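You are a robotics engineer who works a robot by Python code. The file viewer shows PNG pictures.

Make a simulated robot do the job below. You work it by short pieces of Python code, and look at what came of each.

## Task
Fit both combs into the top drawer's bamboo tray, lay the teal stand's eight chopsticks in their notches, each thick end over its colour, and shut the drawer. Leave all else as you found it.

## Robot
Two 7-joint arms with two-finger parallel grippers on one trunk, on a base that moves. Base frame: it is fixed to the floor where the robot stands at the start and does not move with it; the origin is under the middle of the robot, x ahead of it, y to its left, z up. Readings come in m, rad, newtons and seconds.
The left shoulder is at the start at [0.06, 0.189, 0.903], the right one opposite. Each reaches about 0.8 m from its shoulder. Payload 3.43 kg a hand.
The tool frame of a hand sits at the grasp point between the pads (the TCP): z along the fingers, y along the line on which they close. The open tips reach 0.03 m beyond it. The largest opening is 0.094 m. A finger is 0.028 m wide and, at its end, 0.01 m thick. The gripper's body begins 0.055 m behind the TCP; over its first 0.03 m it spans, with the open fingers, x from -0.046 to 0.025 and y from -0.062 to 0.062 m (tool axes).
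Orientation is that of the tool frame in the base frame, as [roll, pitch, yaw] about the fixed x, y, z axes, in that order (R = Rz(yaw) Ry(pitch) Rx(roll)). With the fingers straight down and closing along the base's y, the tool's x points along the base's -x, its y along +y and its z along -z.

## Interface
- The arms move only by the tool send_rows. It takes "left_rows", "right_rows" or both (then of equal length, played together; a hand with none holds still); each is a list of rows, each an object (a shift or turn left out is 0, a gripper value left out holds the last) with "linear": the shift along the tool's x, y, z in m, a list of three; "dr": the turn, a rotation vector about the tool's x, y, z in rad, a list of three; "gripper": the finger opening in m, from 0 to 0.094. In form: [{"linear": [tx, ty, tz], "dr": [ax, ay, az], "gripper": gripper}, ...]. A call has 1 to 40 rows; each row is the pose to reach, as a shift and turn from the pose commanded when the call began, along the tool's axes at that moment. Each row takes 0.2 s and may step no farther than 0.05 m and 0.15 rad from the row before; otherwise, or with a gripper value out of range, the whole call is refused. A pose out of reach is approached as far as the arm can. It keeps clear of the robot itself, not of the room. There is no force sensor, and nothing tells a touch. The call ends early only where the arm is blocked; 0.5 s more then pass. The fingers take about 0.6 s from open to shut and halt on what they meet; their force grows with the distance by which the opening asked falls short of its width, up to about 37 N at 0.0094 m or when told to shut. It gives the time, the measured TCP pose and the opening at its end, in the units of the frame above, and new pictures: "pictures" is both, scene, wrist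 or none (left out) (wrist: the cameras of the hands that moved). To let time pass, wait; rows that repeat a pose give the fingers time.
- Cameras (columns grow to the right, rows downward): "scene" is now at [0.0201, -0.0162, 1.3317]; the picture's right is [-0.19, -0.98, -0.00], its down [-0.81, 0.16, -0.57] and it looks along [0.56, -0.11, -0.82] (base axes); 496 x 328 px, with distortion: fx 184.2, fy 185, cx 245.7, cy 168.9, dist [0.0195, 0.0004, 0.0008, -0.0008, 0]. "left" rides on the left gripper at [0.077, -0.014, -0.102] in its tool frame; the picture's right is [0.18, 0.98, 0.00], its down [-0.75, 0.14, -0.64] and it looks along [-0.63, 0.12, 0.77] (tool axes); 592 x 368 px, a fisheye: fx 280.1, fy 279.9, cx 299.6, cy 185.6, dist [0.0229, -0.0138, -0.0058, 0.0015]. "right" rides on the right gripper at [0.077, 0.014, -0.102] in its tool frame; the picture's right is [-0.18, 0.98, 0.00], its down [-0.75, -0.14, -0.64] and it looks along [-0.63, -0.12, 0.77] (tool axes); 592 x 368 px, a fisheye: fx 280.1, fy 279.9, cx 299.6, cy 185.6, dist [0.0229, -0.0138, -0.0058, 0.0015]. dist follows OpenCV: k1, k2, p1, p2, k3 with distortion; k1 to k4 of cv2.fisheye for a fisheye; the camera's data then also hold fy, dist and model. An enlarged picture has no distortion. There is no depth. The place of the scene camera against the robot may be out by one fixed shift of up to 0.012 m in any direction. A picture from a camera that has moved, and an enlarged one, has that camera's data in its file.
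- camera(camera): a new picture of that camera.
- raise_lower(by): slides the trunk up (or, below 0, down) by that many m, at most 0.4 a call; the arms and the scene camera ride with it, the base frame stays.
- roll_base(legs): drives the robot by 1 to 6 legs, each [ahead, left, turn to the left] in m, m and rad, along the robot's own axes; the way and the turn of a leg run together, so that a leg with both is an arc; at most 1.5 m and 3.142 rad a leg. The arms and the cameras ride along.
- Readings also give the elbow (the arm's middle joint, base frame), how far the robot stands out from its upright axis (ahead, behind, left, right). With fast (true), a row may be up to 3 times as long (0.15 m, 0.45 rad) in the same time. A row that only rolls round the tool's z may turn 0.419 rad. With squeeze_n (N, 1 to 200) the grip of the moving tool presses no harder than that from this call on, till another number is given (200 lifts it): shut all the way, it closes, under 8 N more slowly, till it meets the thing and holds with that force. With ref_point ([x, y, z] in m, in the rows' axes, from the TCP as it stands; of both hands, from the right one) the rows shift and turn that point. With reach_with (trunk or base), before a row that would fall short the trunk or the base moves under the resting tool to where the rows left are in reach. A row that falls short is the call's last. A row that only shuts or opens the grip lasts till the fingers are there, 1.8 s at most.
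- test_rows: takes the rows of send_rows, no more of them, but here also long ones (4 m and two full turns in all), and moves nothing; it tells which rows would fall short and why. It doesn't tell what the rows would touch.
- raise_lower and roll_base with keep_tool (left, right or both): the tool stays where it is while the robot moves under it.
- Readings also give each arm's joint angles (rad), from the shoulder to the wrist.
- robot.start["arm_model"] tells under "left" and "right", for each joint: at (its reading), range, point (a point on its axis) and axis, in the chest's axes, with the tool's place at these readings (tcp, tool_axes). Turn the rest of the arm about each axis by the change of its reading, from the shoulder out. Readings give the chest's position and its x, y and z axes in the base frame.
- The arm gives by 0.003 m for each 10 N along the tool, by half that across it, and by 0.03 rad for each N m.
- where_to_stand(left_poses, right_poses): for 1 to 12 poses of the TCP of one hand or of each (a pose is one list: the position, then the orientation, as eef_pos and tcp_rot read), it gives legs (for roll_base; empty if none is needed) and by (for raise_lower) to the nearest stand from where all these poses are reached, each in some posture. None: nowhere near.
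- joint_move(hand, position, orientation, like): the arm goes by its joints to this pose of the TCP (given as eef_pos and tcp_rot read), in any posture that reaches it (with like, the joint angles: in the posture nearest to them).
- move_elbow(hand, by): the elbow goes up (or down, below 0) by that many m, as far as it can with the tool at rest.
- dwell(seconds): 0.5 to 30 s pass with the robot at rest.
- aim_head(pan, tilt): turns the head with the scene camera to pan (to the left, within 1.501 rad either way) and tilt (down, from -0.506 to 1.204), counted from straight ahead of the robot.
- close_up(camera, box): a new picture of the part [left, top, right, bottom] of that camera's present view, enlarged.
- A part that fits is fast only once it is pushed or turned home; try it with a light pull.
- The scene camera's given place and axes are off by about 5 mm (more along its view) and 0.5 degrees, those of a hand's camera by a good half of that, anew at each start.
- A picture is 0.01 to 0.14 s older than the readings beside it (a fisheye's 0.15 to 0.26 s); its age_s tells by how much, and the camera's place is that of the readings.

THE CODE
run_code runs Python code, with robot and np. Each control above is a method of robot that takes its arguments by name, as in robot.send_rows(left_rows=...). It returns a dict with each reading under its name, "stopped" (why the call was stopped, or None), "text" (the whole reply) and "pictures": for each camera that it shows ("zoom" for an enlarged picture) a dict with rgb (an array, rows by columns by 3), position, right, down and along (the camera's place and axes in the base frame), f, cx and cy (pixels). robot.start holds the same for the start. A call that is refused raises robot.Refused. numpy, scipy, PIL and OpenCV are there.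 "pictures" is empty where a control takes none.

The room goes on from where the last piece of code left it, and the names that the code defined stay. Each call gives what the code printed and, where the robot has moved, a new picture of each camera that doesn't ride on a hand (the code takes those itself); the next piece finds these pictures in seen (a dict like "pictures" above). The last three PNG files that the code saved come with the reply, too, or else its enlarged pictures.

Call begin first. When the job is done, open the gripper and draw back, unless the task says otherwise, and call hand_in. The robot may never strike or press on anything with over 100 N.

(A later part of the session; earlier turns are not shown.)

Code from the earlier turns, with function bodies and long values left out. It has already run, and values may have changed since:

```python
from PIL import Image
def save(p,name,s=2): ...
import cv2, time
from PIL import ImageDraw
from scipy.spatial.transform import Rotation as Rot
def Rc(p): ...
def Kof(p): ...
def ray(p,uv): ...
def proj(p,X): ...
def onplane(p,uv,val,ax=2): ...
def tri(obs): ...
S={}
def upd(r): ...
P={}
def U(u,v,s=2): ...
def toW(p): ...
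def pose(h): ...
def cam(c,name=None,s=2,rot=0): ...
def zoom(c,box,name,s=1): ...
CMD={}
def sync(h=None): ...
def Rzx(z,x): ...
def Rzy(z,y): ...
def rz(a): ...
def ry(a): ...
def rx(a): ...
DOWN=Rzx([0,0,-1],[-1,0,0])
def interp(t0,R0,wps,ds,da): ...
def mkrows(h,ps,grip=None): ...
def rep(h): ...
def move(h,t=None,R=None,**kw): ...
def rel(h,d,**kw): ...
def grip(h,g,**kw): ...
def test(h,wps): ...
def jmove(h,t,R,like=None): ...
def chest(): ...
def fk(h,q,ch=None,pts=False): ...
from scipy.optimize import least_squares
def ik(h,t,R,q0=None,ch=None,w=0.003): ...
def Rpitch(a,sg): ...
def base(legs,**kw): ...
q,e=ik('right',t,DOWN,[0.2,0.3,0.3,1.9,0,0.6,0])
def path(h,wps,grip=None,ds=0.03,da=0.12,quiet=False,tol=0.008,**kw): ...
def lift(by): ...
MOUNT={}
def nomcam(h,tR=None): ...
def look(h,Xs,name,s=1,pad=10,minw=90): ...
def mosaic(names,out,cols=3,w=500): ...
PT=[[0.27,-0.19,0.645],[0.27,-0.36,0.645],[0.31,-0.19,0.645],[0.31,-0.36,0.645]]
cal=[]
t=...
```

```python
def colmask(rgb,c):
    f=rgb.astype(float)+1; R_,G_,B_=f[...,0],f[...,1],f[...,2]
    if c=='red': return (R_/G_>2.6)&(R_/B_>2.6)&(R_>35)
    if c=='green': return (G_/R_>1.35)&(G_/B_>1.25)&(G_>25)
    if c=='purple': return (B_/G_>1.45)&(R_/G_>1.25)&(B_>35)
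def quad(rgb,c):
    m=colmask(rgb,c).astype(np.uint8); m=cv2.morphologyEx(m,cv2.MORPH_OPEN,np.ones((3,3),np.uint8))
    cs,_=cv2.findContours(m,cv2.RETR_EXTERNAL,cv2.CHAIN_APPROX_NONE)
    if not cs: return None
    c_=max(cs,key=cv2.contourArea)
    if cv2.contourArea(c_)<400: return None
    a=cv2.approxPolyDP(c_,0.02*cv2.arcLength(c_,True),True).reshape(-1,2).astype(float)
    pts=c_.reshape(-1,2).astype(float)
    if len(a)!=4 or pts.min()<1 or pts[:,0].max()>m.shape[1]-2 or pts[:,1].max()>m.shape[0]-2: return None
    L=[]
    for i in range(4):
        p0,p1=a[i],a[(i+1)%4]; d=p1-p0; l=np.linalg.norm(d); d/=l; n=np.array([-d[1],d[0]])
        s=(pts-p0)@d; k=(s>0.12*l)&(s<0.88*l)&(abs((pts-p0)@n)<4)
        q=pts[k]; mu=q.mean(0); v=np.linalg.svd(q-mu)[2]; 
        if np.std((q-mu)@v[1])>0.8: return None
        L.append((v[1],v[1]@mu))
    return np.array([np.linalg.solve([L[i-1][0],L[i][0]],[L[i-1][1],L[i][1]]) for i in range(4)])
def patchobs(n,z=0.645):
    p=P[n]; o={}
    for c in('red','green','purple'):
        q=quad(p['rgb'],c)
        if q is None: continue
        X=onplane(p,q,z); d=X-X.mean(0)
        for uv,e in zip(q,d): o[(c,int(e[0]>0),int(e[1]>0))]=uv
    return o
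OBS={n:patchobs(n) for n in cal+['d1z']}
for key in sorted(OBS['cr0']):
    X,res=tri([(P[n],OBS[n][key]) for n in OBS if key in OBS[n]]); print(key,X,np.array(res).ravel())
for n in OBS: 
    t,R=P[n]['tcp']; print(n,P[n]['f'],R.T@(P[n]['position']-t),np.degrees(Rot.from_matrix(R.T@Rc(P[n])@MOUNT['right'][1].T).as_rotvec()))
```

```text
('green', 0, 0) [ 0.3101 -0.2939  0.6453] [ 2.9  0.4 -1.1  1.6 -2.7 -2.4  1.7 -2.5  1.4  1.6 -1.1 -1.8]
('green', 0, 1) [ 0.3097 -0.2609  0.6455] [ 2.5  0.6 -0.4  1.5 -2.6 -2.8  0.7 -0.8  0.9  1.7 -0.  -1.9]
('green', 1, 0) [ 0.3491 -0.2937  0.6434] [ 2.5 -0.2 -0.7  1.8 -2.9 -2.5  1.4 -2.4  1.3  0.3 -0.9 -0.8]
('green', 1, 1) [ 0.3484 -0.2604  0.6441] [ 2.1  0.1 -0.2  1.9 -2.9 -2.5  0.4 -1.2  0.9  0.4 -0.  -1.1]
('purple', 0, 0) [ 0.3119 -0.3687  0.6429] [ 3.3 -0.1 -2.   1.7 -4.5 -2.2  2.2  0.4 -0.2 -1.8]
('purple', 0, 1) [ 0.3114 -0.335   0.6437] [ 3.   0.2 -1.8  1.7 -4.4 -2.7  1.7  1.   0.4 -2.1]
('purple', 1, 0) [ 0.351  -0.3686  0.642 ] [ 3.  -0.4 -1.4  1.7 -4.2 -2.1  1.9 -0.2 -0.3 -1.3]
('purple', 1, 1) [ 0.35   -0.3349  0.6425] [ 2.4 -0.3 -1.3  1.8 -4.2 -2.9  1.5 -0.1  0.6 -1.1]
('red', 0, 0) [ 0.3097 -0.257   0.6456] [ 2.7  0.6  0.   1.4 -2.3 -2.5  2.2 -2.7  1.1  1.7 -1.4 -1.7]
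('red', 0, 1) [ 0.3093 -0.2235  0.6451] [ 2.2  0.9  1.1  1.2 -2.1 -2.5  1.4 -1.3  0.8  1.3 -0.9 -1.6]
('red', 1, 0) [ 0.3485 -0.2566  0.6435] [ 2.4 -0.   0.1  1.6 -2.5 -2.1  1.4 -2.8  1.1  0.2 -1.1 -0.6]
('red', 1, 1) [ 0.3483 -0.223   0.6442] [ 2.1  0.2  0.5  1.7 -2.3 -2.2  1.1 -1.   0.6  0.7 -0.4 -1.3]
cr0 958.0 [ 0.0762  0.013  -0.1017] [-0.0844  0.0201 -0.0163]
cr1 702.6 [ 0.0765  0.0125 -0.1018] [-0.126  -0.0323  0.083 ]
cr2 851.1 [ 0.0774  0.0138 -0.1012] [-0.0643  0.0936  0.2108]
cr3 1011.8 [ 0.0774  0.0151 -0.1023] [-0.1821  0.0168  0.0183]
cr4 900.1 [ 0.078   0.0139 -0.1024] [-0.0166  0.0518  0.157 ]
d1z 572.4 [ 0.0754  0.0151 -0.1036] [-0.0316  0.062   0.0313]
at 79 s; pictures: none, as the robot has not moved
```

```python
PT=[[0.305,-0.215,0.645],[0.305,-0.375,0.645],[0.355,-0.215,0.645],[0.355,-0.375,0.645]]
for i,(t,R) in enumerate([([0.27,-0.28,0.88],DOWN),([0.3,-0.28,0.87],rz(90)@DOWN),([0.3,-0.29,0.87],rz(150)@DOWN),([0.27,-0.30,0.86],ry(15)@DOWN),([0.28,-0.3,0.86],rz(-90)@DOWN),([0.27,-0.22,0.86],rx(-18)@DOWN),([0.27,-0.33,0.86],rx(18)@DOWN)]):
    move('right',t,R); upd(robot.dwell(seconds=0.5)); look('right',PT,f'cr{i+5}'); cal.append(f'cr{i+5}')
move('right',[0.25,-0.3,0.88],DOWN)
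OBS={n:patchobs(n) for n in cal+['d1z']}
print({n:len(o) for n,o in OBS.items()})
def corr(p,x):
    q=dict(p); R=Rc(p); q['position']=p['position']+R@x[:3]; R2=R@Rot.from_rotvec(x[3:6]).as_matrix()
    q['right'],q['down'],q['along']=R2.T; return q
def BA(OBS,verbose=True):
    keys=sorted({k for o in OBS.values() for k in o}); 
    X0=np.array([tri([(P[n],OBS[n][k]) for n in OBS if k in OBS[n]])[0] for k in keys])
    def f(x,per=False):
        X=x[6:].reshape(-1,3); out={}
        for n,o in OBS.items():
            if not o: continue
            ks=[keys.index(k) for k in o]; q=corr(P[n],x[:6])
            out[n]=(proj(q,X[ks])-np.array(list(o.values())))*0.33/P[n]['f']*1000
        return out if per else np.r_[np.concatenate([v.ravel() for v in out.values()]),x[:3]/0.003*0.5,x[3:6]/0.005*0.5]
    s=least_squares(f,np.r_[np.zeros(6),X0.ravel()],x_scale=0.001)
    print('corr mm',s.x[:3]*1000,'deg',np.degrees(s.x[3:6]))
    for n,v in f(s.x,True).items(): print(n,'mean mm',v.mean(0).round(2),'std',v.std(0).round(2))
    return s.x[:6],dict(zip(keys,s.x[6:].reshape(-1,3)))
xr,XP=BA(OBS)
for k,v in XP.items(): print(k,v)
```

```text
right t=[ 0.2724 -0.2795  0.8794] err=[ 2.4  0.5 -0.6]mm rot=[ 0.1  0.1 -0.1] g=0.094 q=[-0.19, 0.859, -0.017, 1.855, 0.007, 0.445, 0.187] chest=[-0.1882 -0.17    1.1298]
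right t=[ 0.3015 -0.2814  0.8684] err=[ 1.5 -1.4 -1.6]mm rot=[-0.1  0.4  0.3] g=0.094 q=[-0.176, 0.929, -0.005, 1.702, -0.002, 0.518, -1.395] chest=[-0.1878 -0.1698  1.1298]
right t=[ 0.3031 -0.2897  0.8701] err=[3.1 0.3 0.1]mm rot=[-0.2  0.   0.2] g=0.094 q=[-0.157, 0.909, 0.024, 1.696, -0.01, 0.508, -2.452] chest=[-0.1878 -0.17    1.1298]
right t=[ 0.273  -0.3009  0.8599] err=[ 3.  -0.9 -0.1]mm rot=[-0.   0.2 -0.2] g=0.094 q=[-0.122, 0.976, 0.063, 1.543, 0.045, 0.824, 0.096] chest=[-0.1878 -0.17    1.1298]
right t=[ 0.2831 -0.2994  0.8598] err=[ 3.1  0.6 -0.2]mm rot=[-0.1  0.1 -0.3] g=0.094 q=[-0.138, 0.833, 0.155, 1.714, -0.003, 0.443, 1.717] chest=[-0.188  -0.17    1.1298]
right t=[ 0.2743 -0.2205  0.8601] err=[ 4.3 -0.5  0.1]mm rot=[ 0.1 -0.1 -0.1] g=0.094 q=[-0.459, 0.935, 0.12, 1.562, -0.436, 0.712, 0.824] chest=[-0.1885 -0.1691  1.1294]
right t=[ 0.2724 -0.3315  0.8582] err=[ 2.4 -1.5 -1.8]mm rot=[ 0.2  0.2 -0.1] g=0.094 q=[0.094, 0.792, 0.251, 1.71, 0.674, 0.52, -0.702] chest=[-0.1894 -0.1694  1.1298]
right t=[ 0.2544 -0.3023  0.8796] err=[ 4.4 -2.3 -0.4]mm rot=[-0.2  0.1 -0.1] g=0.094 q=[-0.147, 0.723, 0.169, 1.854, -0.007, 0.396, 0.157] chest=[-0.1895 -0.1689  1.1298]
{'cr0': 12, 'cr1': 12, 'cr2': 12, 'cr3': 8, 'cr4': 12, 'cr5': 12, 'cr6': 8, 'cr7': 8, 'cr8': 12, 'cr9': 8, 'cr10': 8, 'cr11': 12, 'd1z': 12}
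corr mm [ 0.1165  2.0003 -1.9892] deg [ 0.3759  0.1919 -0.2215]
cr0 mean mm [0.64 0.1 ] std [0.1 0.1]
cr1 mean mm [-0.3  -0.24] std [0.43 0.15]
cr2 mean mm [-0.24  0.13] std [0.15 0.13]
cr3 mean mm [-0.58  0.37] std [0.24 0.28]
cr4 mean mm [0.38 0.2 ] std [0.06 0.13]
cr5 mean mm [ 0.03 -0.67] std [0.06 0.05]
cr6 mean mm [-0.25 -0.83] std [0.14 0.12]
cr7 mean mm [-0.89  0.32] std [0.18 0.18]
cr8 mean mm [0.84 1.  ] std [0.15 0.05]
cr9 mean mm [0.42 0.81] std [0.14 0.21]
cr10 mean mm [-0.19 -0.59] std [0.13 0.04]
cr11 mean mm [ 0.49 -0.28] std [0.24 0.05]
d1z mean mm [-0.64 -0.45] std [0.37 0.33]
('green', 0, 0) [ 0.3113 -0.2934  0.6413]
('green', 0, 1) [ 0.3108 -0.2594  0.6412]
('green', 1, 0) [ 0.3503 -0.2928  0.6405]
('green', 1, 1) [ 0.3499 -0.2588  0.6405]
('purple', 0, 0) [ 0.3126 -0.3693  0.6405]
('purple', 0, 1) [ 0.3121 -0.335   0.6409]
('purple', 1, 0) [ 0.3519 -0.3689  0.6399]
('purple', 1, 1) [ 0.3511 -0.3346  0.6401]
('red', 0, 0) [ 0.3105 -0.2558  0.6421]
('red', 0, 1) [ 0.3098 -0.2216  0.6419]
('red', 1, 0) [ 0.3493 -0.2551  0.6412]
('red', 1, 1) [ 0.3491 -0.2209  0.6414]
at 103 s; pictures: scene, cr9.png, cr10.png, cr11.png
```

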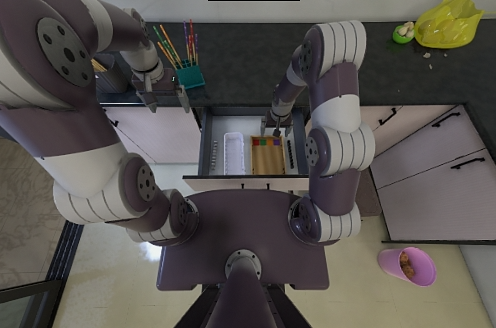

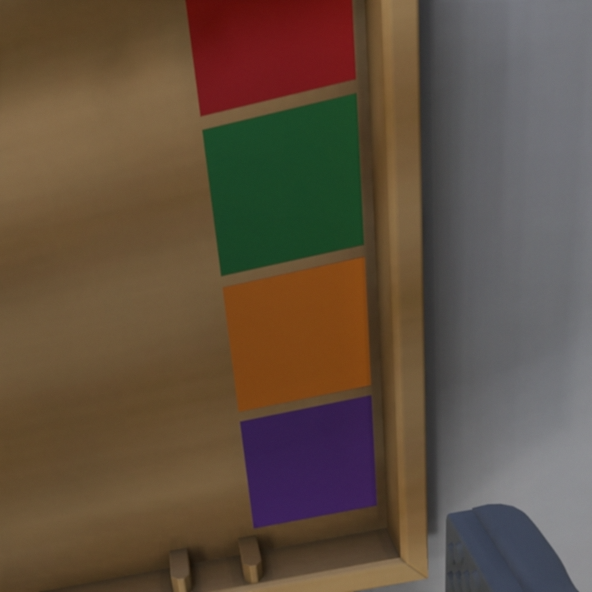

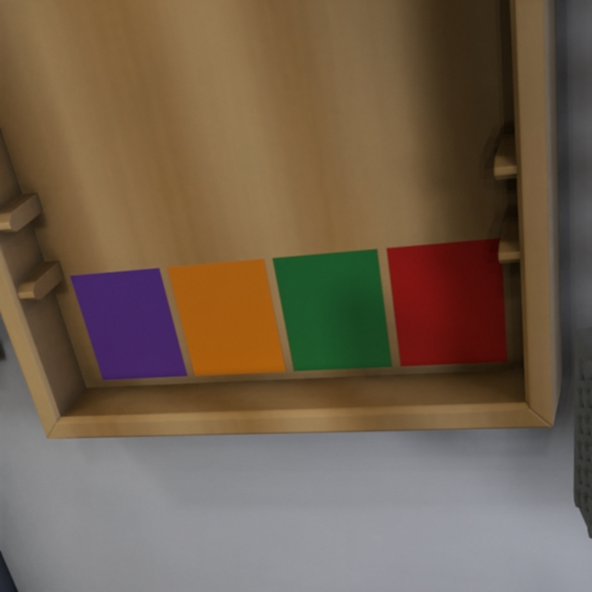

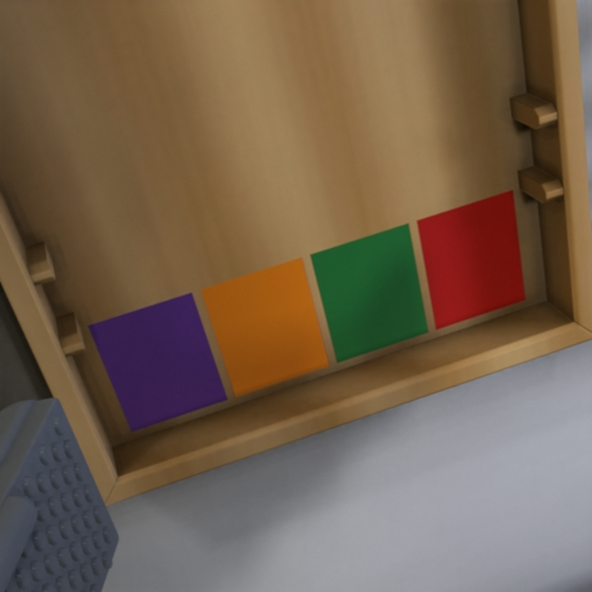

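```python
CORR={'right':xr,'left':np.zeros(6),'scene':np.zeros(6)}
for n in cal+['d1z']: P[n+'raw']=P[n]; P[n]=corr(P[n],xr)
def fin(p,c,name,s):
    p=toW(p); p['cam']=c
    if c!='scene': p['tcp']=pose(c); p['g']=S[c+'_gripper_width']
    p['rawpose']=(p['position'],Rc(p))
    p=corr(p,CORR[c])
    if name:
        P[name]=p
        if s: save(p,name+'.png',s)
    return p
def cam(c,name=None,s=2): return fin(robot.camera(camera=c)['pictures'][c],c,name,s)
def zoom(c,box,name,s=1): return fin(robot.close_up(camera=c,box=[int(b) for b in box])['pictures']['zoom'],c,name,s)
def blend(h,g=0.5,gr=0.4):
    t,R=pose(h); tc,Rm=CMD[h]
    CMD[h]=(tc+g*(t-tc),Rot.from_rotvec(gr*Rot.from_matrix(R@Rm.T).as_rotvec()).as_matrix()@Rm)
def go(h,t=None,R=None,**kw):
    r=path(h,[(t,R)],**kw); blend(h); return r
def wait(s=0.5): return upd(robot.dwell(seconds=s))
sync()
print(onplane(P['d1z'],[U(30,520),U(230,950)],0.645))
print(onplane(P['z2'],[U(178,200),U(152,455),U(862,192),U(888,445)],0.65))
print('right wall',onplane(P['z2'],[U(885,10),U(942,495)],0.635),'left wall',onplane(P['z2'],[U(146,10),U(115,495)],0.635))
CB=[[0.15,-0.44,0.65],[0.34,-0.44,0.65],[0.15,-0.40,0.65],[0.34,-0.40,0.65]]
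go('right',[0.24,-0.33,0.80],rz(-90)@DOWN); wait(); look('right',CB,'b1',2)
go('right',[0.24,-0.42,0.86],rz(-90)@DOWN); wait(); look('right',CB,'b2',2)
cam('right','b3');
```

```text
[[ 0.1772 -0.4268  0.645 ]
 [ 0.3436 -0.4187  0.645 ]]
[[ 0.3217 -0.0048  0.65  ]
 [ 0.1596  0.      0.65  ]
 [ 0.3274 -0.4107  0.65  ]
 [ 0.1659 -0.4115  0.65  ]]
right wall [[ 0.4672 -0.4404  0.635 ]
 [ 0.1416 -0.4432  0.635 ]] left wall [[0.4668 0.0263 0.635 ]
 [0.1412 0.0221 0.635 ]]
right t=[ 0.2387 -0.3281  0.799 ] err=[-1.3  1.9 -1. ]mm rot=[ 0.3 -0.  -0.2] g=0.094 q=[-0.077, 0.881, 0.265, 1.803, 0.024, 0.185, 1.63] chest=[-0.189  -0.1694  1.1293]
right t=[ 0.2365 -0.4206  0.8598] err=[-3.5 -0.6 -0.2]mm rot=[ 0.4 -0.1 -0.1] g=0.094 q=[0.175, 0.721, 0.234, 1.88, 0.024, 0.304, 1.375] chest=[-0.1895 -0.1699  1.1312]
at 109 s; pictures: scene, b1.png, b2.png, b3.png
```

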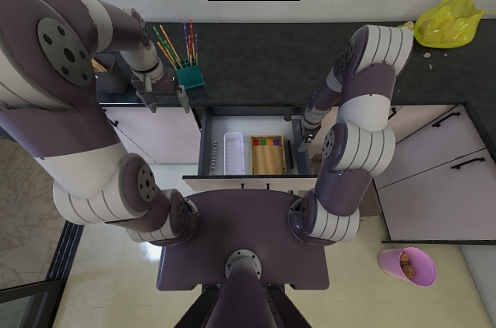

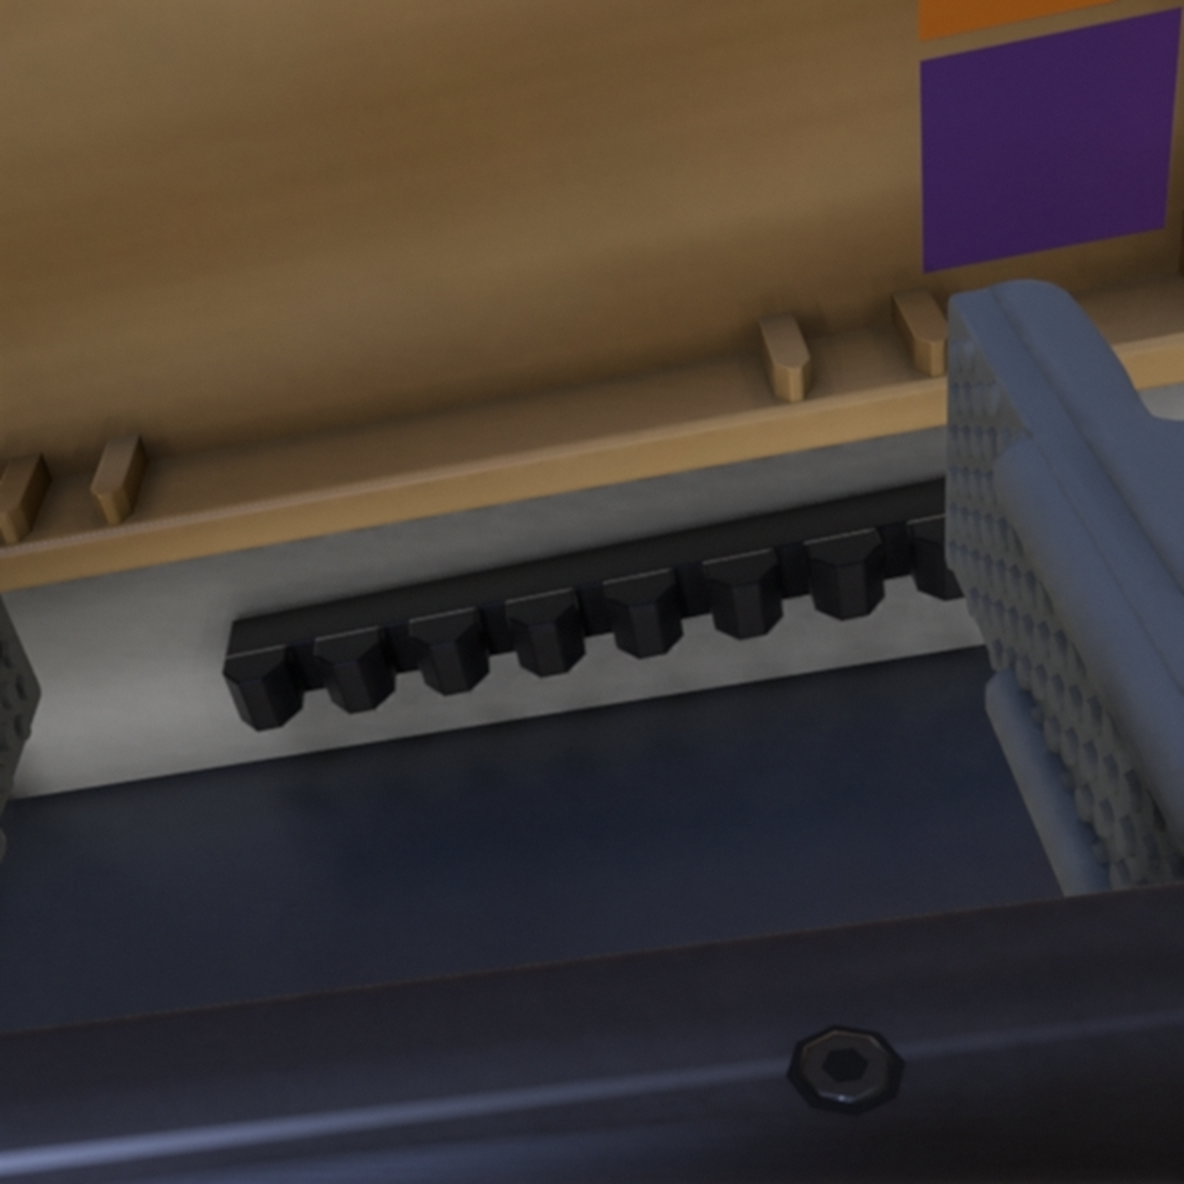

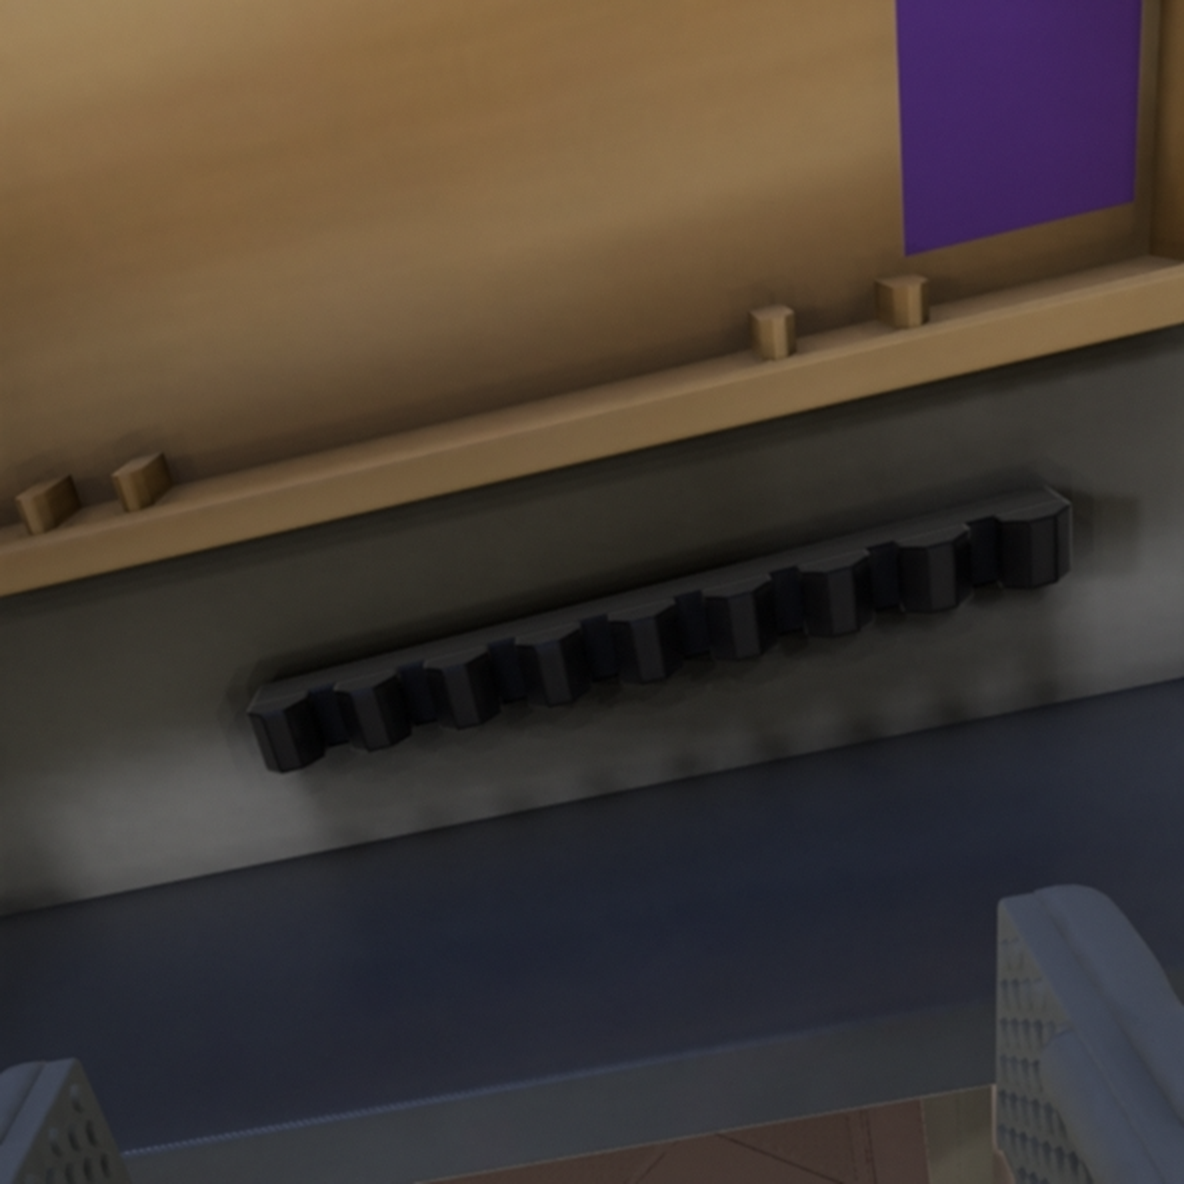

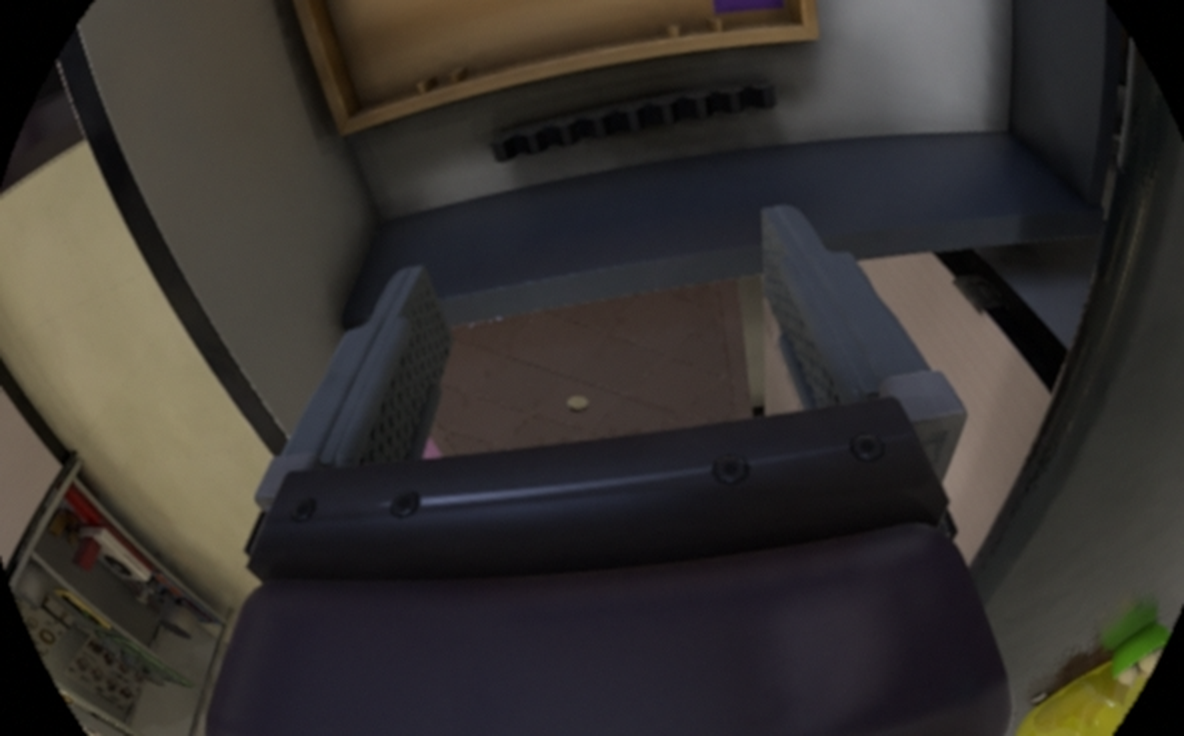

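```python
def T(*a):
    X,res=tri([(P[n],U(u,v,s)) for n,u,v,s in a]); print(X,np.array(res).ravel()); return X
print('purple corner'); T(('b1',924,271,2),('b2',905,255,2))
print('rib C top at wall'); T(('b1',794,401,2),('b2',781,358,2))
print('rib D top at wall'); T(('b1',936,375,2),('b2',915,326,2))
print('rib B top at wall'); T(('b1',113,524,2),('b2',130,511,2))
print('rib A top at wall'); T(('b1',12,544,2),('b2',33,534,2))
print('tray corners'); T(('d1z',323,1006,2),('cr4',76,545,1),('cr10',48,438,1),('cr9',427,579,1))
T(('d1z',783,932,2),('cr4',503,471,1),('cr10',555,427,1))
T(('d1z',7,173,2),('b3',343,135,2))
print('comb tooth0 top far'); T(('b1',264,730,2),('b2',283,772,2))
print('comb tooth6 top far'); T(('b1',851,618,2),('b2',848,635,2))
print('comb base near corner'); T(('b1',234,621,2),('b2',262,683,2),('d1z',62,507,2))
print('wall top back corner'); T(('b3',1092,207,2),('d1',958,0,2)) if 0 else None
print('wall floor',onplane(P['b1'],[U(20,798),U(980,645)],0.635),onplane(P['b2'],[U(10,915),U(1180,680)],0.635))
print('wall top',onplane(P['b2'],[U(140,1152),U(990,1005)],-0.453,1),onplane(P['b1'],[U(20,798),U(980,645)],-0.453,1))
```

```text
purple corner
[ 0.3127 -0.3698  0.6387] [-0.2  0.1  0.2 -0.1]
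rib C top at wall
[ 0.2868 -0.3788  0.6605] [ 0.4 -0.  -0.3  0.1]
rib D top at wall
[ 0.31   -0.3784  0.6604] [ 0.2  0.  -0.2  0. ]
rib B top at wall
[ 0.1673 -0.3807  0.6604] [-1.3  0.2  1.2 -0.1]
rib A top at wall
[ 0.1486 -0.381   0.6611] [-1.6  0.2  1.5 -0. ]
tray corners
[ 0.3627 -0.3839  0.6648] [-1.  -0.7  1.7  1.3 -1.1 -1.   1.1 -1.4]
[ 0.3624 -0.2033  0.6621] [-0.7 -0.6  0.7  0.7  0.5  0.7]
[ 0.0958 -0.389   0.664 ] [-0.9 -0.2  0.  -0.3]
comb tooth0 top far
[ 0.1806 -0.4319  0.6574] [-1.5  0.3  1.4 -0.2]
comb tooth6 top far
[ 0.2961 -0.4269  0.6565] [ 1.5 -0.1 -1.4  0.3]
comb base near corner
[ 0.1766 -0.4186  0.6375] [ 0.1  0.2  0.1 -0.9 -0.5 -0.2]
wall top back corner
wall floor [[ 0.1166 -0.4568  0.635 ]
 [ 0.325  -0.4534  0.635 ]] [[ 0.1016 -0.4584  0.635 ]
 [ 0.3691 -0.4543  0.635 ]]
wall top [[ 0.1664 -0.453   0.7682]
 [ 0.299  -0.453   0.7656]] [[ 0.1191 -0.453   0.6401]
 [ 0.3248 -0.453   0.6356]]
at 109 s; pictures: none, as the robot has not moved
```

```python
go('right',[0.2,-0.45,0.95],DOWN); go('right',[0.12,-0.6,1.0],DOWN)
lift(-0.06)
go('left',[0.2,0.0,1.0],DOWN)
call=[]
for i,(t,R) in enumerate([([0.25,-0.27,0.88],DOWN),([0.28,-0.28,0.78],DOWN),([0.29,-0.28,0.87],rz(-50)@DOWN),([0.3,-0.27,0.87],rz(-100)@DOWN),([0.3,-0.28,0.87],rz(-160)@DOWN),([0.27,-0.28,0.86],ry(15)@DOWN),([0.3,-0.28,0.86],rz(50)@DOWN),([0.3,-0.28,0.86],rz(95)@DOWN),([0.28,-0.2,0.86],rx(-18)@DOWN),([0.28,-0.3,0.86],rx(15)@DOWN)]):
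    go('left',t,R); wait(); look('left',PT,f'cl{i}',0); call.append(f'cl{i}')
go('left',[0.25,-0.2,0.88],DOWN)
OBSL={n:patchobs(n) for n in call}
print({n:len(o) for n,o in OBSL.items()})
xl,XPL=BA(OBSL)
for k,v in XPL.items(): print(k,v,(v-XP[k])*1000)
```

```text
right t=[ 0.2021 -0.4485  0.9505] err=[2.1 1.5 0.5]mm rot=[-0.1  0.1  0.2] g=0.094 q=[0.265, 0.433, 0.197, 2.039, -0.003, 0.469, -0.262] chest=[-0.1895 -0.1697  1.1313]
right t=[ 0.1215 -0.6025  1.0009] err=[ 1.5 -2.5  0.9]mm rot=[-0.   0.1  0.2] g=0.094 q=[0.771, 0.347, 0.143, 2.012, -0.002, 0.637, -0.771] chest=[-0.1896 -0.17    1.1313]
chest [-0.189  -0.1706  1.0712] None
left t=[0.1984 0.0006 1.0008] err=[-1.6  0.6  0.8]mm rot=[0.  0.  0.2] g=0.0938 q=[-0.058, 0.112, 0.253, 1.955, 0.002, 0.82, 0.056] chest=[-0.1887 -0.1709  1.0712]
left t=[ 0.2513 -0.2697  0.8807] err=[1.3 0.3 0.7]mm rot=[0.2 0.1 0. ] g=0.0938 q=[-0.651, 0.742, 0.227, 1.367, 0.0, 0.806, 0.651] chest=[-0.1889 -0.1722  1.0689]
left t=[ 0.2806 -0.278   0.78  ] err=[0.6 2.  0. ]mm rot=[-0.  -0.1  0.1] g=0.0938 q=[-0.628, 1.044, 0.23, 1.141, 0.002, 0.726, 0.627] chest=[-0.1891 -0.1719  1.0689]
left t=[ 0.2871 -0.28    0.871 ] err=[-2.9  0.   1. ]mm rot=[-0.1 -0.  -0.3] g=0.0938 q=[-0.623, 0.885, 0.178, 1.182, 0.002, 0.895, -0.258] chest=[-0.1889 -0.172   1.0689]
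left t=[ 0.3001 -0.2702  0.8697] err=[ 0.1 -0.2 -0.3]mm rot=[-0.3  0.3 -0.4] g=0.0938 q=[-0.59, 0.906, 0.173, 1.147, 0.009, 0.915, -1.169] chest=[-0.1888 -0.1718  1.0689]
left t=[ 0.2998 -0.2822  0.8694] err=[-0.2 -2.2 -0.6]mm rot=[ 0.3 -0.  -0.2] g=0.0938 q=[-0.613, 0.935, 0.162, 1.1, -0.005, 0.946, -2.183] chest=[-0.1888 -0.172   1.0689]
SHORT/STOPPED None
['left hand out of reach, approached as far as the arm can: row 4 (row 4: joint 6 at its end (1 is at the shoulder); short by 0.001 m and 0.087 rad)']
left t=[ 0.2953 -0.2812  0.8684] err=[22.8 -1.1  7.6]mm rot=[ -16.2   -3.  -124.5] g=0.0938 q=[-0.625, 0.97, 0.106, 1.126, -0.035, 0.976, -1.782] chest=[-0.1879 -0.1723  1.0725]
Traceback (most recent call last):
  File "code23", line 7, in <module>
    go('left',t,R); wait(); look('left',PT,f'cl{i}',0); call.append(f'cl{i}')
    ~~^^^^^^^^^^^^
  File "code21", line 19, in go
    r=path(h,[(t,R)],**kw); blend(h); return r
  File "code17", line 14, in path
    print('SHORT/STOPPED',r['stopped']); print([l for l in r['text'].split('\n') if 'row' in l or 'short' in l]); rep(h); sync(h); raise RuntimeError('stopped')
                                                                                                                                   ^^^^^^^^^^^^^^^^^^^^^^^^^^^^^
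RuntimeError: stopped
at 131 s; pictures: scene, 136_zoom.png, 139_zoom.png, 142_zoom.png
```

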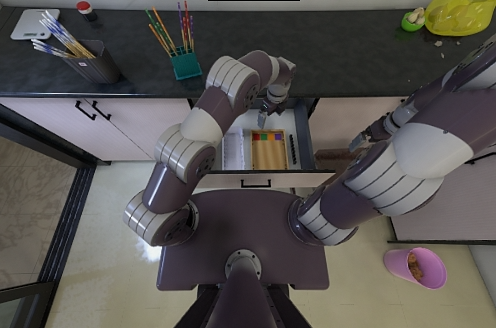

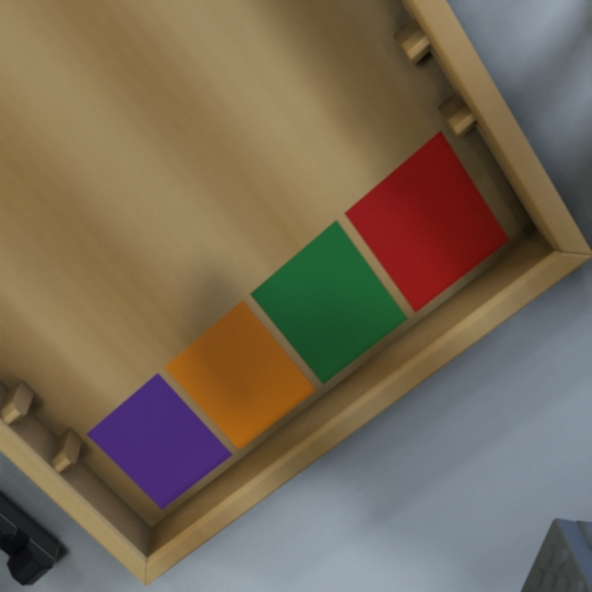

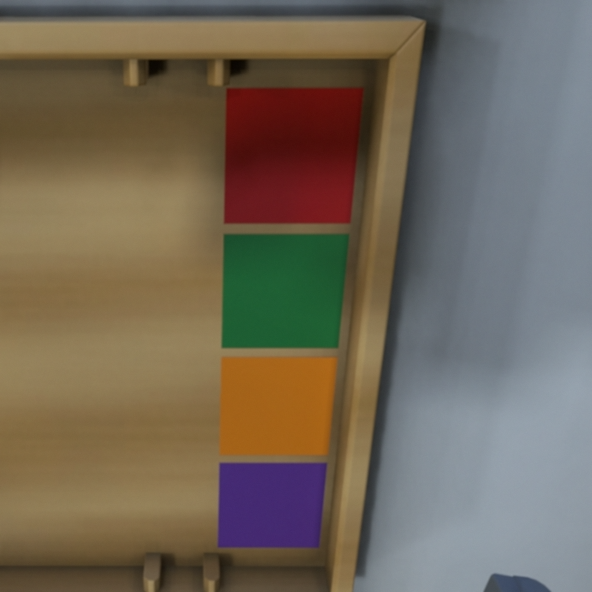

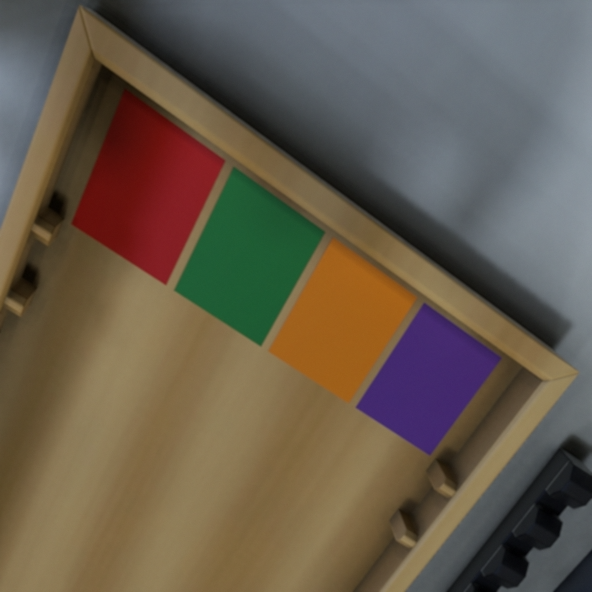

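```python
go('left',[0.27,-0.27,0.88],rz(-90)@DOWN)
for i,(t,R) in enumerate([([0.22,-0.28,0.86],ry(-12)@DOWN),([0.28,-0.27,0.86],rz(50)@DOWN),([0.28,-0.26,0.86],rz(90)@DOWN),([0.28,-0.3,0.86],rx(-12)@DOWN),([0.28,-0.25,0.86],rx(8)@DOWN)]):
    go('left',t,R); wait(); look('left',PT,f'cl{i+5}',0); call.append(f'cl{i+5}')
go('left',[0.25,-0.2,0.88],DOWN)
OBSL={n:patchobs(n) for n in call}
print({n:len(o) for n,o in OBSL.items()})
xl,XPL=BA(OBSL)
for k,v in XPL.items(): print(k,v,(v-XP[k])*1000)
mosaic(call,'m.png',5,250)
```

```text
left t=[ 0.2706 -0.2693  0.8796] err=[ 0.6  0.7 -0.4]mm rot=[ 0.1  0.1 -0.1] g=0.0938 q=[-0.623, 0.805, 0.187, 1.309, 0.003, 0.841, -0.951] chest=[-0.1881 -0.1722  1.0728]
left t=[ 0.2192 -0.2783  0.8592] err=[-0.8  1.7 -0.8]mm rot=[-0.3  0.2 -0.1] g=0.0938 q=[-0.768, 0.625, 0.347, 1.562, -0.309, 0.473, 1.031] chest=[-0.189  -0.1717  1.0725]
left t=[ 0.2793 -0.2697  0.8595] err=[-0.7  0.3 -0.5]mm rot=[0.3 0.  0.2] g=0.0938 q=[-0.616, 0.862, 0.208, 1.237, -0.003, 0.834, 1.491] chest=[-0.1887 -0.1719  1.0725]
left t=[ 0.2808 -0.2601  0.8599] err=[ 0.8 -0.1 -0.1]mm rot=[0.1 0.1 0.2] g=0.0938 q=[-0.599, 0.841, 0.223, 1.257, -0.002, 0.82, 2.171] chest=[-0.1879 -0.1712  1.0719]
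left t=[ 0.2801 -0.2988  0.8595] err=[ 0.1  1.2 -0.5]mm rot=[-0.3 -0.3 -0.2] g=0.0938 q=[-0.593, 0.82, 0.265, 1.251, 0.274, 0.698, 0.386] chest=[-0.1879 -0.1713  1.0715]
left t=[ 0.281  -0.2505  0.8617] err=[ 1.  -0.5  1.7]mm rot=[-0.3  0.1  0.2] g=0.0938 q=[-0.627, 0.876, 0.209, 1.201, -0.133, 0.937, 0.71] chest=[-0.1879 -0.1713  1.0715]
left t=[ 0.2505 -0.1993  0.882 ] err=[0.5 0.7 2. ]mm rot=[ 0.1 -0.5 -0. ] g=0.0938 q=[-0.525, 0.597, 0.326, 1.524, -0.01, 0.689, 0.529] chest=[-0.1891 -0.1712  1.0732]
{'cl0': 12, 'cl1': 8, 'cl2': 12, 'cl3': 12, 'cl4': 12, 'cl5': 12, 'cl6': 12, 'cl7': 8, 'cl8': 12, 'cl9': 12}
corr mm [ 0.8512  3.1937 -1.8953] deg [ 0.3601  0.2096 -0.5214]
cl0 mean mm [-0.34 -0.66] std [0.11 0.15]
cl1 mean mm [-0.2  -0.37] std [0.07 0.08]
cl2 mean mm [-0.45 -0.64] std [0.09 0.08]
cl3 mean mm [ 0.86 -0.75] std [0.09 0.31]
cl4 mean mm [0.39 0.83] std [0.13 0.14]
cl5 mean mm [-0.44  0.24] std [0.1  0.29]
cl6 mean mm [-0.09  1.56] std [0.11 0.15]
cl7 mean mm [ 0.09 -0.84] std [0.14 0.11]
cl8 mean mm [0.17 0.02] std [0.21 0.15]
cl9 mean mm [-0.13  0.11] std [0.05 0.14]
('green', 0, 0) [ 0.3126 -0.2919  0.6468] [1.2633 1.4214 5.4584]
('green', 0, 1) [ 0.3119 -0.2578  0.647 ] [1.0817 1.6252 5.7256]
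('green', 1, 0) [ 0.3518 -0.2912  0.6464] [1.4192 1.5879 5.9047]
('green', 1, 1) [ 0.3511 -0.257   0.6466] [1.2198 1.7672 6.0782]
('purple', 0, 0) [ 0.3142 -0.3684  0.6454] [1.6365 0.9152 4.8264]
('purple', 0, 1) [ 0.3136 -0.3338  0.6458] [1.5133 1.2749 4.9567]
('purple', 1, 0) [ 0.3536 -0.3676  0.6454] [1.6995 1.2778 5.4923]
('purple', 1, 1) [ 0.3527 -0.333   0.6456] [1.5855 1.5495 5.5521]
('red', 0, 0) [ 0.3121 -0.2539  0.6467] [1.5814 1.8595 4.5867]
('red', 0, 1) [ 0.3111 -0.2199  0.6472] [1.2535 1.7488 5.2756]
('red', 1, 0) [ 0.3507 -0.2533  0.6466] [1.4133 1.8444 5.4167]
('red', 1, 1) [ 0.3505 -0.219   0.6465] [1.4183 1.9787 5.083 ]
at 148 s; pictures: scene, m.png
```

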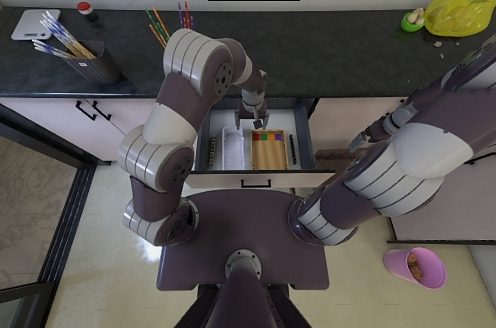

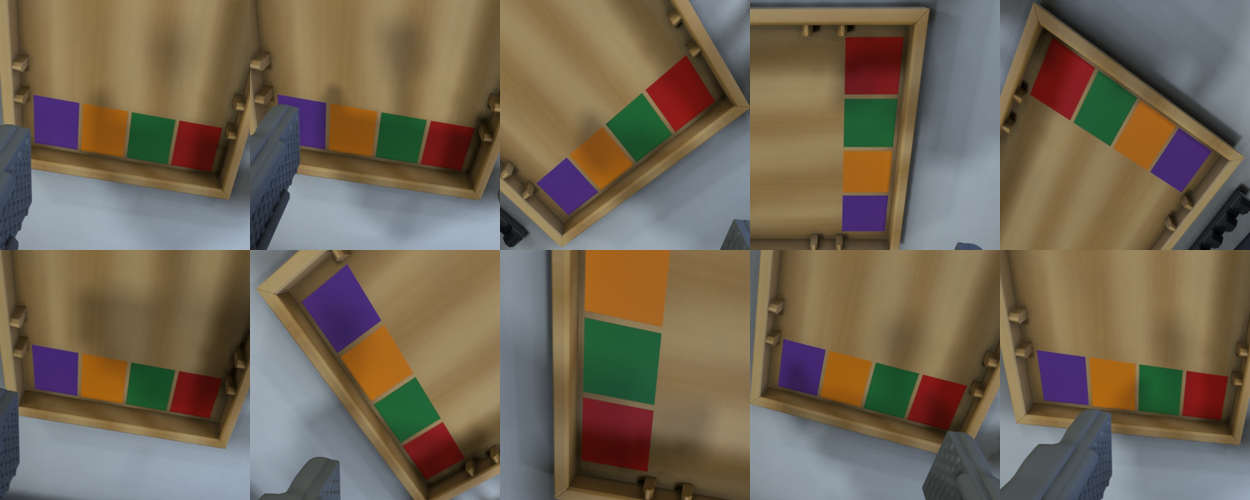

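```python
CORR['left']=xl
for n in call: P[n+'raw']=P[n]; P[n]=corr(P[n],xl)
def tool2w(h,x,tR=None):
    t,R=tR or pose(h); return t+np.array(x,float)@R.T
for h in('right','left'):
    for g in(0.09,0.02):
        grip(h,g); wait()
        w=S[h+'_gripper_width']/2
        for sg in(1,-1):
            look(h,tool2w(h,[[0.014,sg*w,0.03],[-0.014,sg*w,0.03],[0.014,sg*(w+0.012),0.02]]),f'f{h[0]}{int(g*100)}{sg}',0,pad=5)
def mark(n,X,col=(255,0,0),im=None,r=3,s=1):
    im=im or Image.fromarray(P[n]['rgb']).resize((P[n]['rgb'].shape[1]*s,P[n]['rgb'].shape[0]*s),Image.LANCZOS); d=ImageDraw.Draw(im)
    for u,v in (proj(P[n],np.array(X).reshape(-1,3)).reshape(-1,2)+.5)*s-.5: d.ellipse([u-r,v-r,u+r,v+r],outline=col)
    return im
for h in('right','left'):
    ims=[]
    for g in(9,2):
        for sg in(-1,1):
            n=f'f{h[0]}{g}{sg}'; w=P[n]['g']/2
            ims.append(mark(n,tool2w(h,[[x,sg*w,0.03] for x in(-0.014,0,0.014)]+[[0.014,sg*(w+0.01),0.03]],P[n]['tcp'])))
    mosaic(ims,f'm{h}.png',2,592)
```

```text
right grip 0.0901 None
right grip 0.0199 None
left grip 0.0899 None
left grip 0.02 None
at 155 s; pictures: scene, mright.png, mleft.png
```

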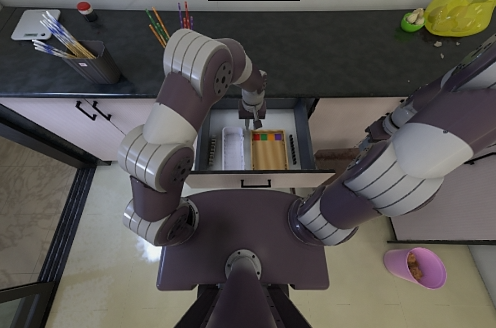

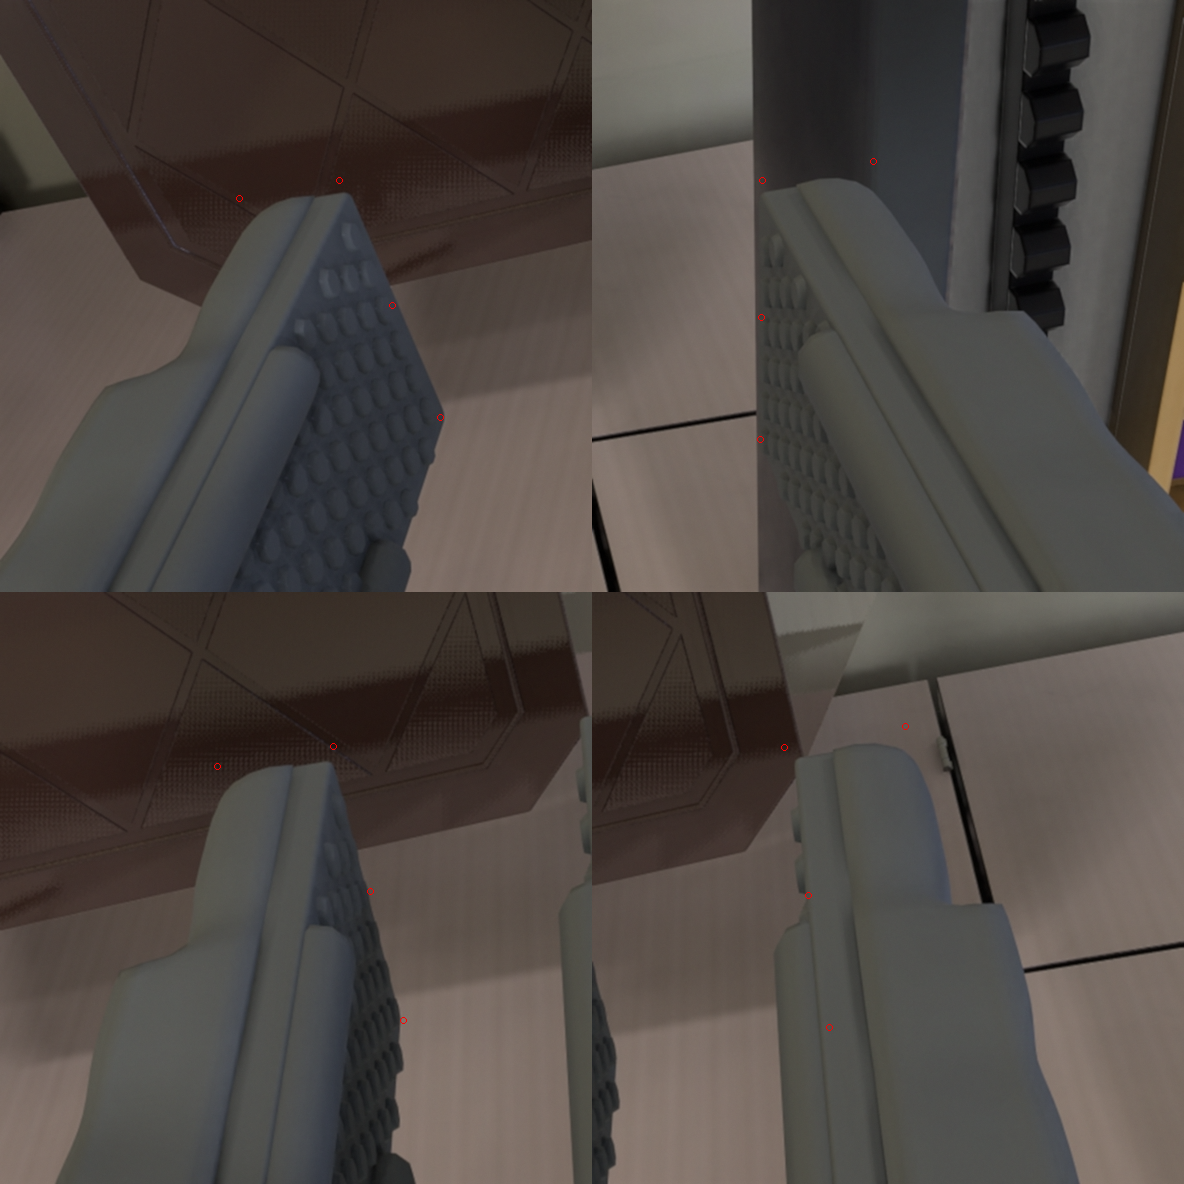

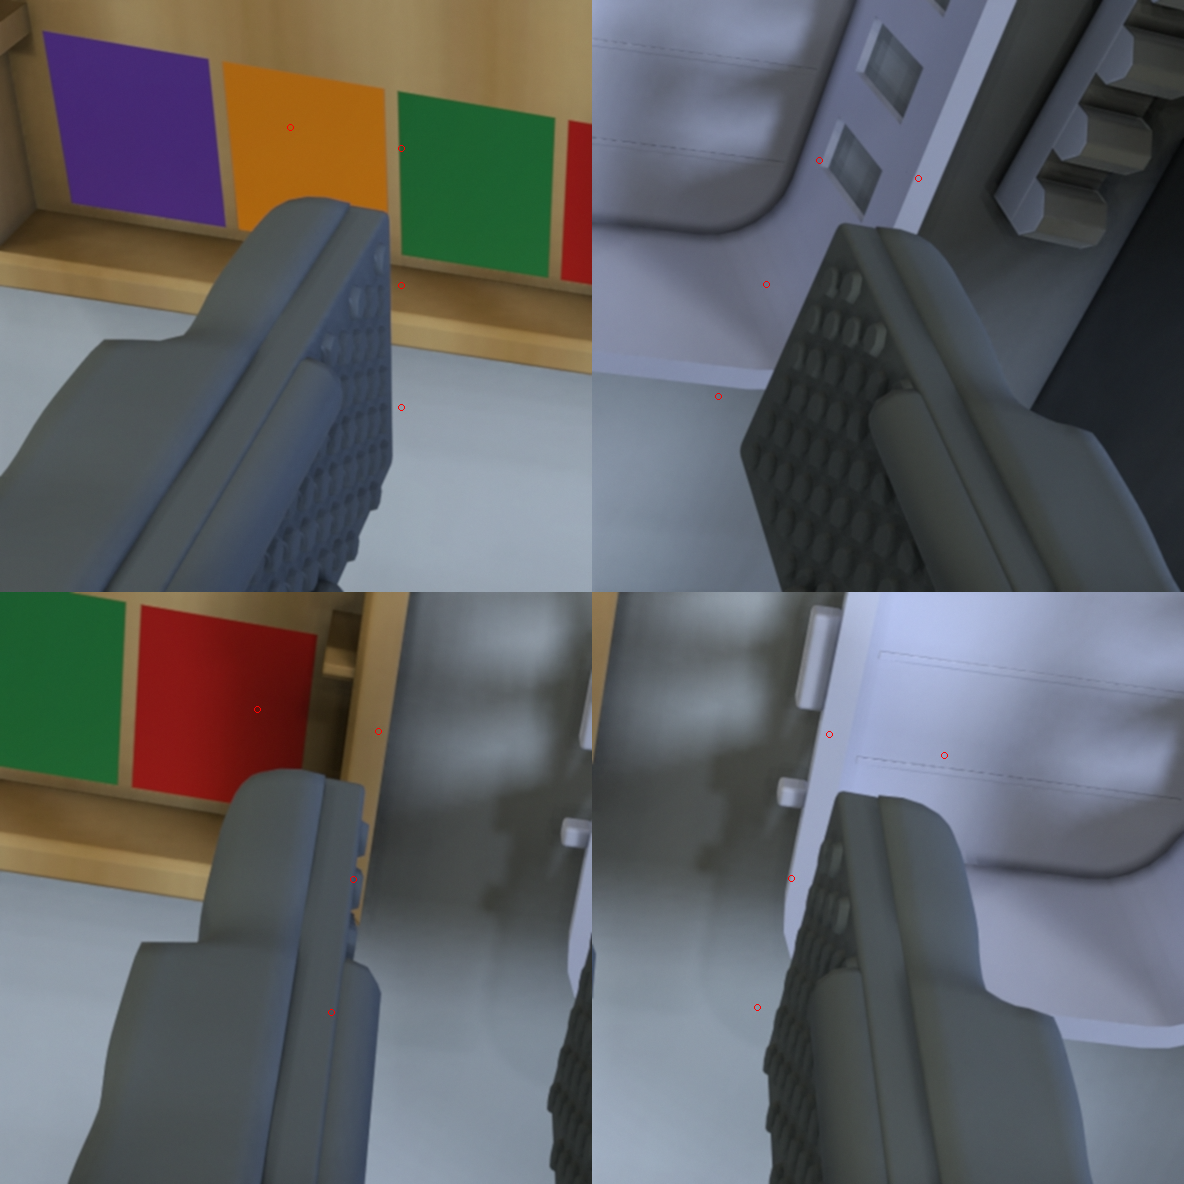

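```python
GM={}
for h,ns in(('right',cal),('left',call)):
    ms=[P[n+'raw']['tcp'][1].T@(P[n+'raw']['position']-P[n+'raw']['tcp'][0]) for n in ns]
    Rs=Rot.from_matrix([P[n+'raw']['tcp'][1].T@Rc(P[n+'raw']) for n in ns]).mean().as_matrix()
    GM[h]=(np.mean(ms,0),Rs); print(h,GM[h][0],np.std(ms,0),np.degrees(Rot.from_matrix(Rs@MOUNT[h][1].T).as_rotvec()))
def toolcam(p):
    h=p['cam']; m,Rm=MOUNT[h]; q=dict(p); q['position']=m.copy(); q['right'],q['down'],q['along']=Rm.T
    return corr(q,CORR[h])
FO={'right':{(9,-1):(348,194),(9,1):(170,193),(2,-1):(331,171),(2,1):(205,167)},'left':{(9,-1):(387,212),(9,1):(251,224),(2,-1):(363,193),(2,1):(247,201)}}
FF={'right':{(9,-1):(444,412)},'left':{(9,-1):(393,460),(9,1):(149,452)}}
for h in FO:
    def f(x):
        o=[]
        for (g,sg),uv in FO[h].items():
            p=P[f'f{h[0]}{g}{sg}']; o+=list(proj(toolcam(p),[x[0],x[1]+sg*(p['g']/2+x[3]),x[2]])-uv)
        for (g,sg),uv in FF[h].items():
            p=P[f'f{h[0]}{g}{sg}']; o+=list(proj(toolcam(p),[x[4],x[1]+sg*(p['g']/2+x[3]),x[2]])-uv)
        return o
    s=least_squares(f,[0.014,0,0.03,0,-0.014],x_scale=0.001); print(h,s.x*1000,np.round(s.fun,1))
```

```text
right [ 0.0767  0.0141 -0.1021] [0.001  0.001  0.0006] [-0.0192  0.0322 -0.0048]
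left [ 0.0766 -0.0146 -0.1021] [0.0014 0.001  0.0006] [-0.0388  0.0115 -0.0097]
right [ 12.1675  -0.7683  33.5025   0.9841 -14.7498] [ 0.6 -1.9 -0.2  2.   0.3 -1.3  0.6  0.7 -1.5  0.7]
left [ 12.0023   0.7604  25.8358   0.937  -15.106 ] [ 1.5 -1.8 -1.4  2.1  1.5  0.3  1.7 -0.3 -3.2 -0.6 -1.   0.2]
at 155 s; pictures: none, as the robot has not moved
```

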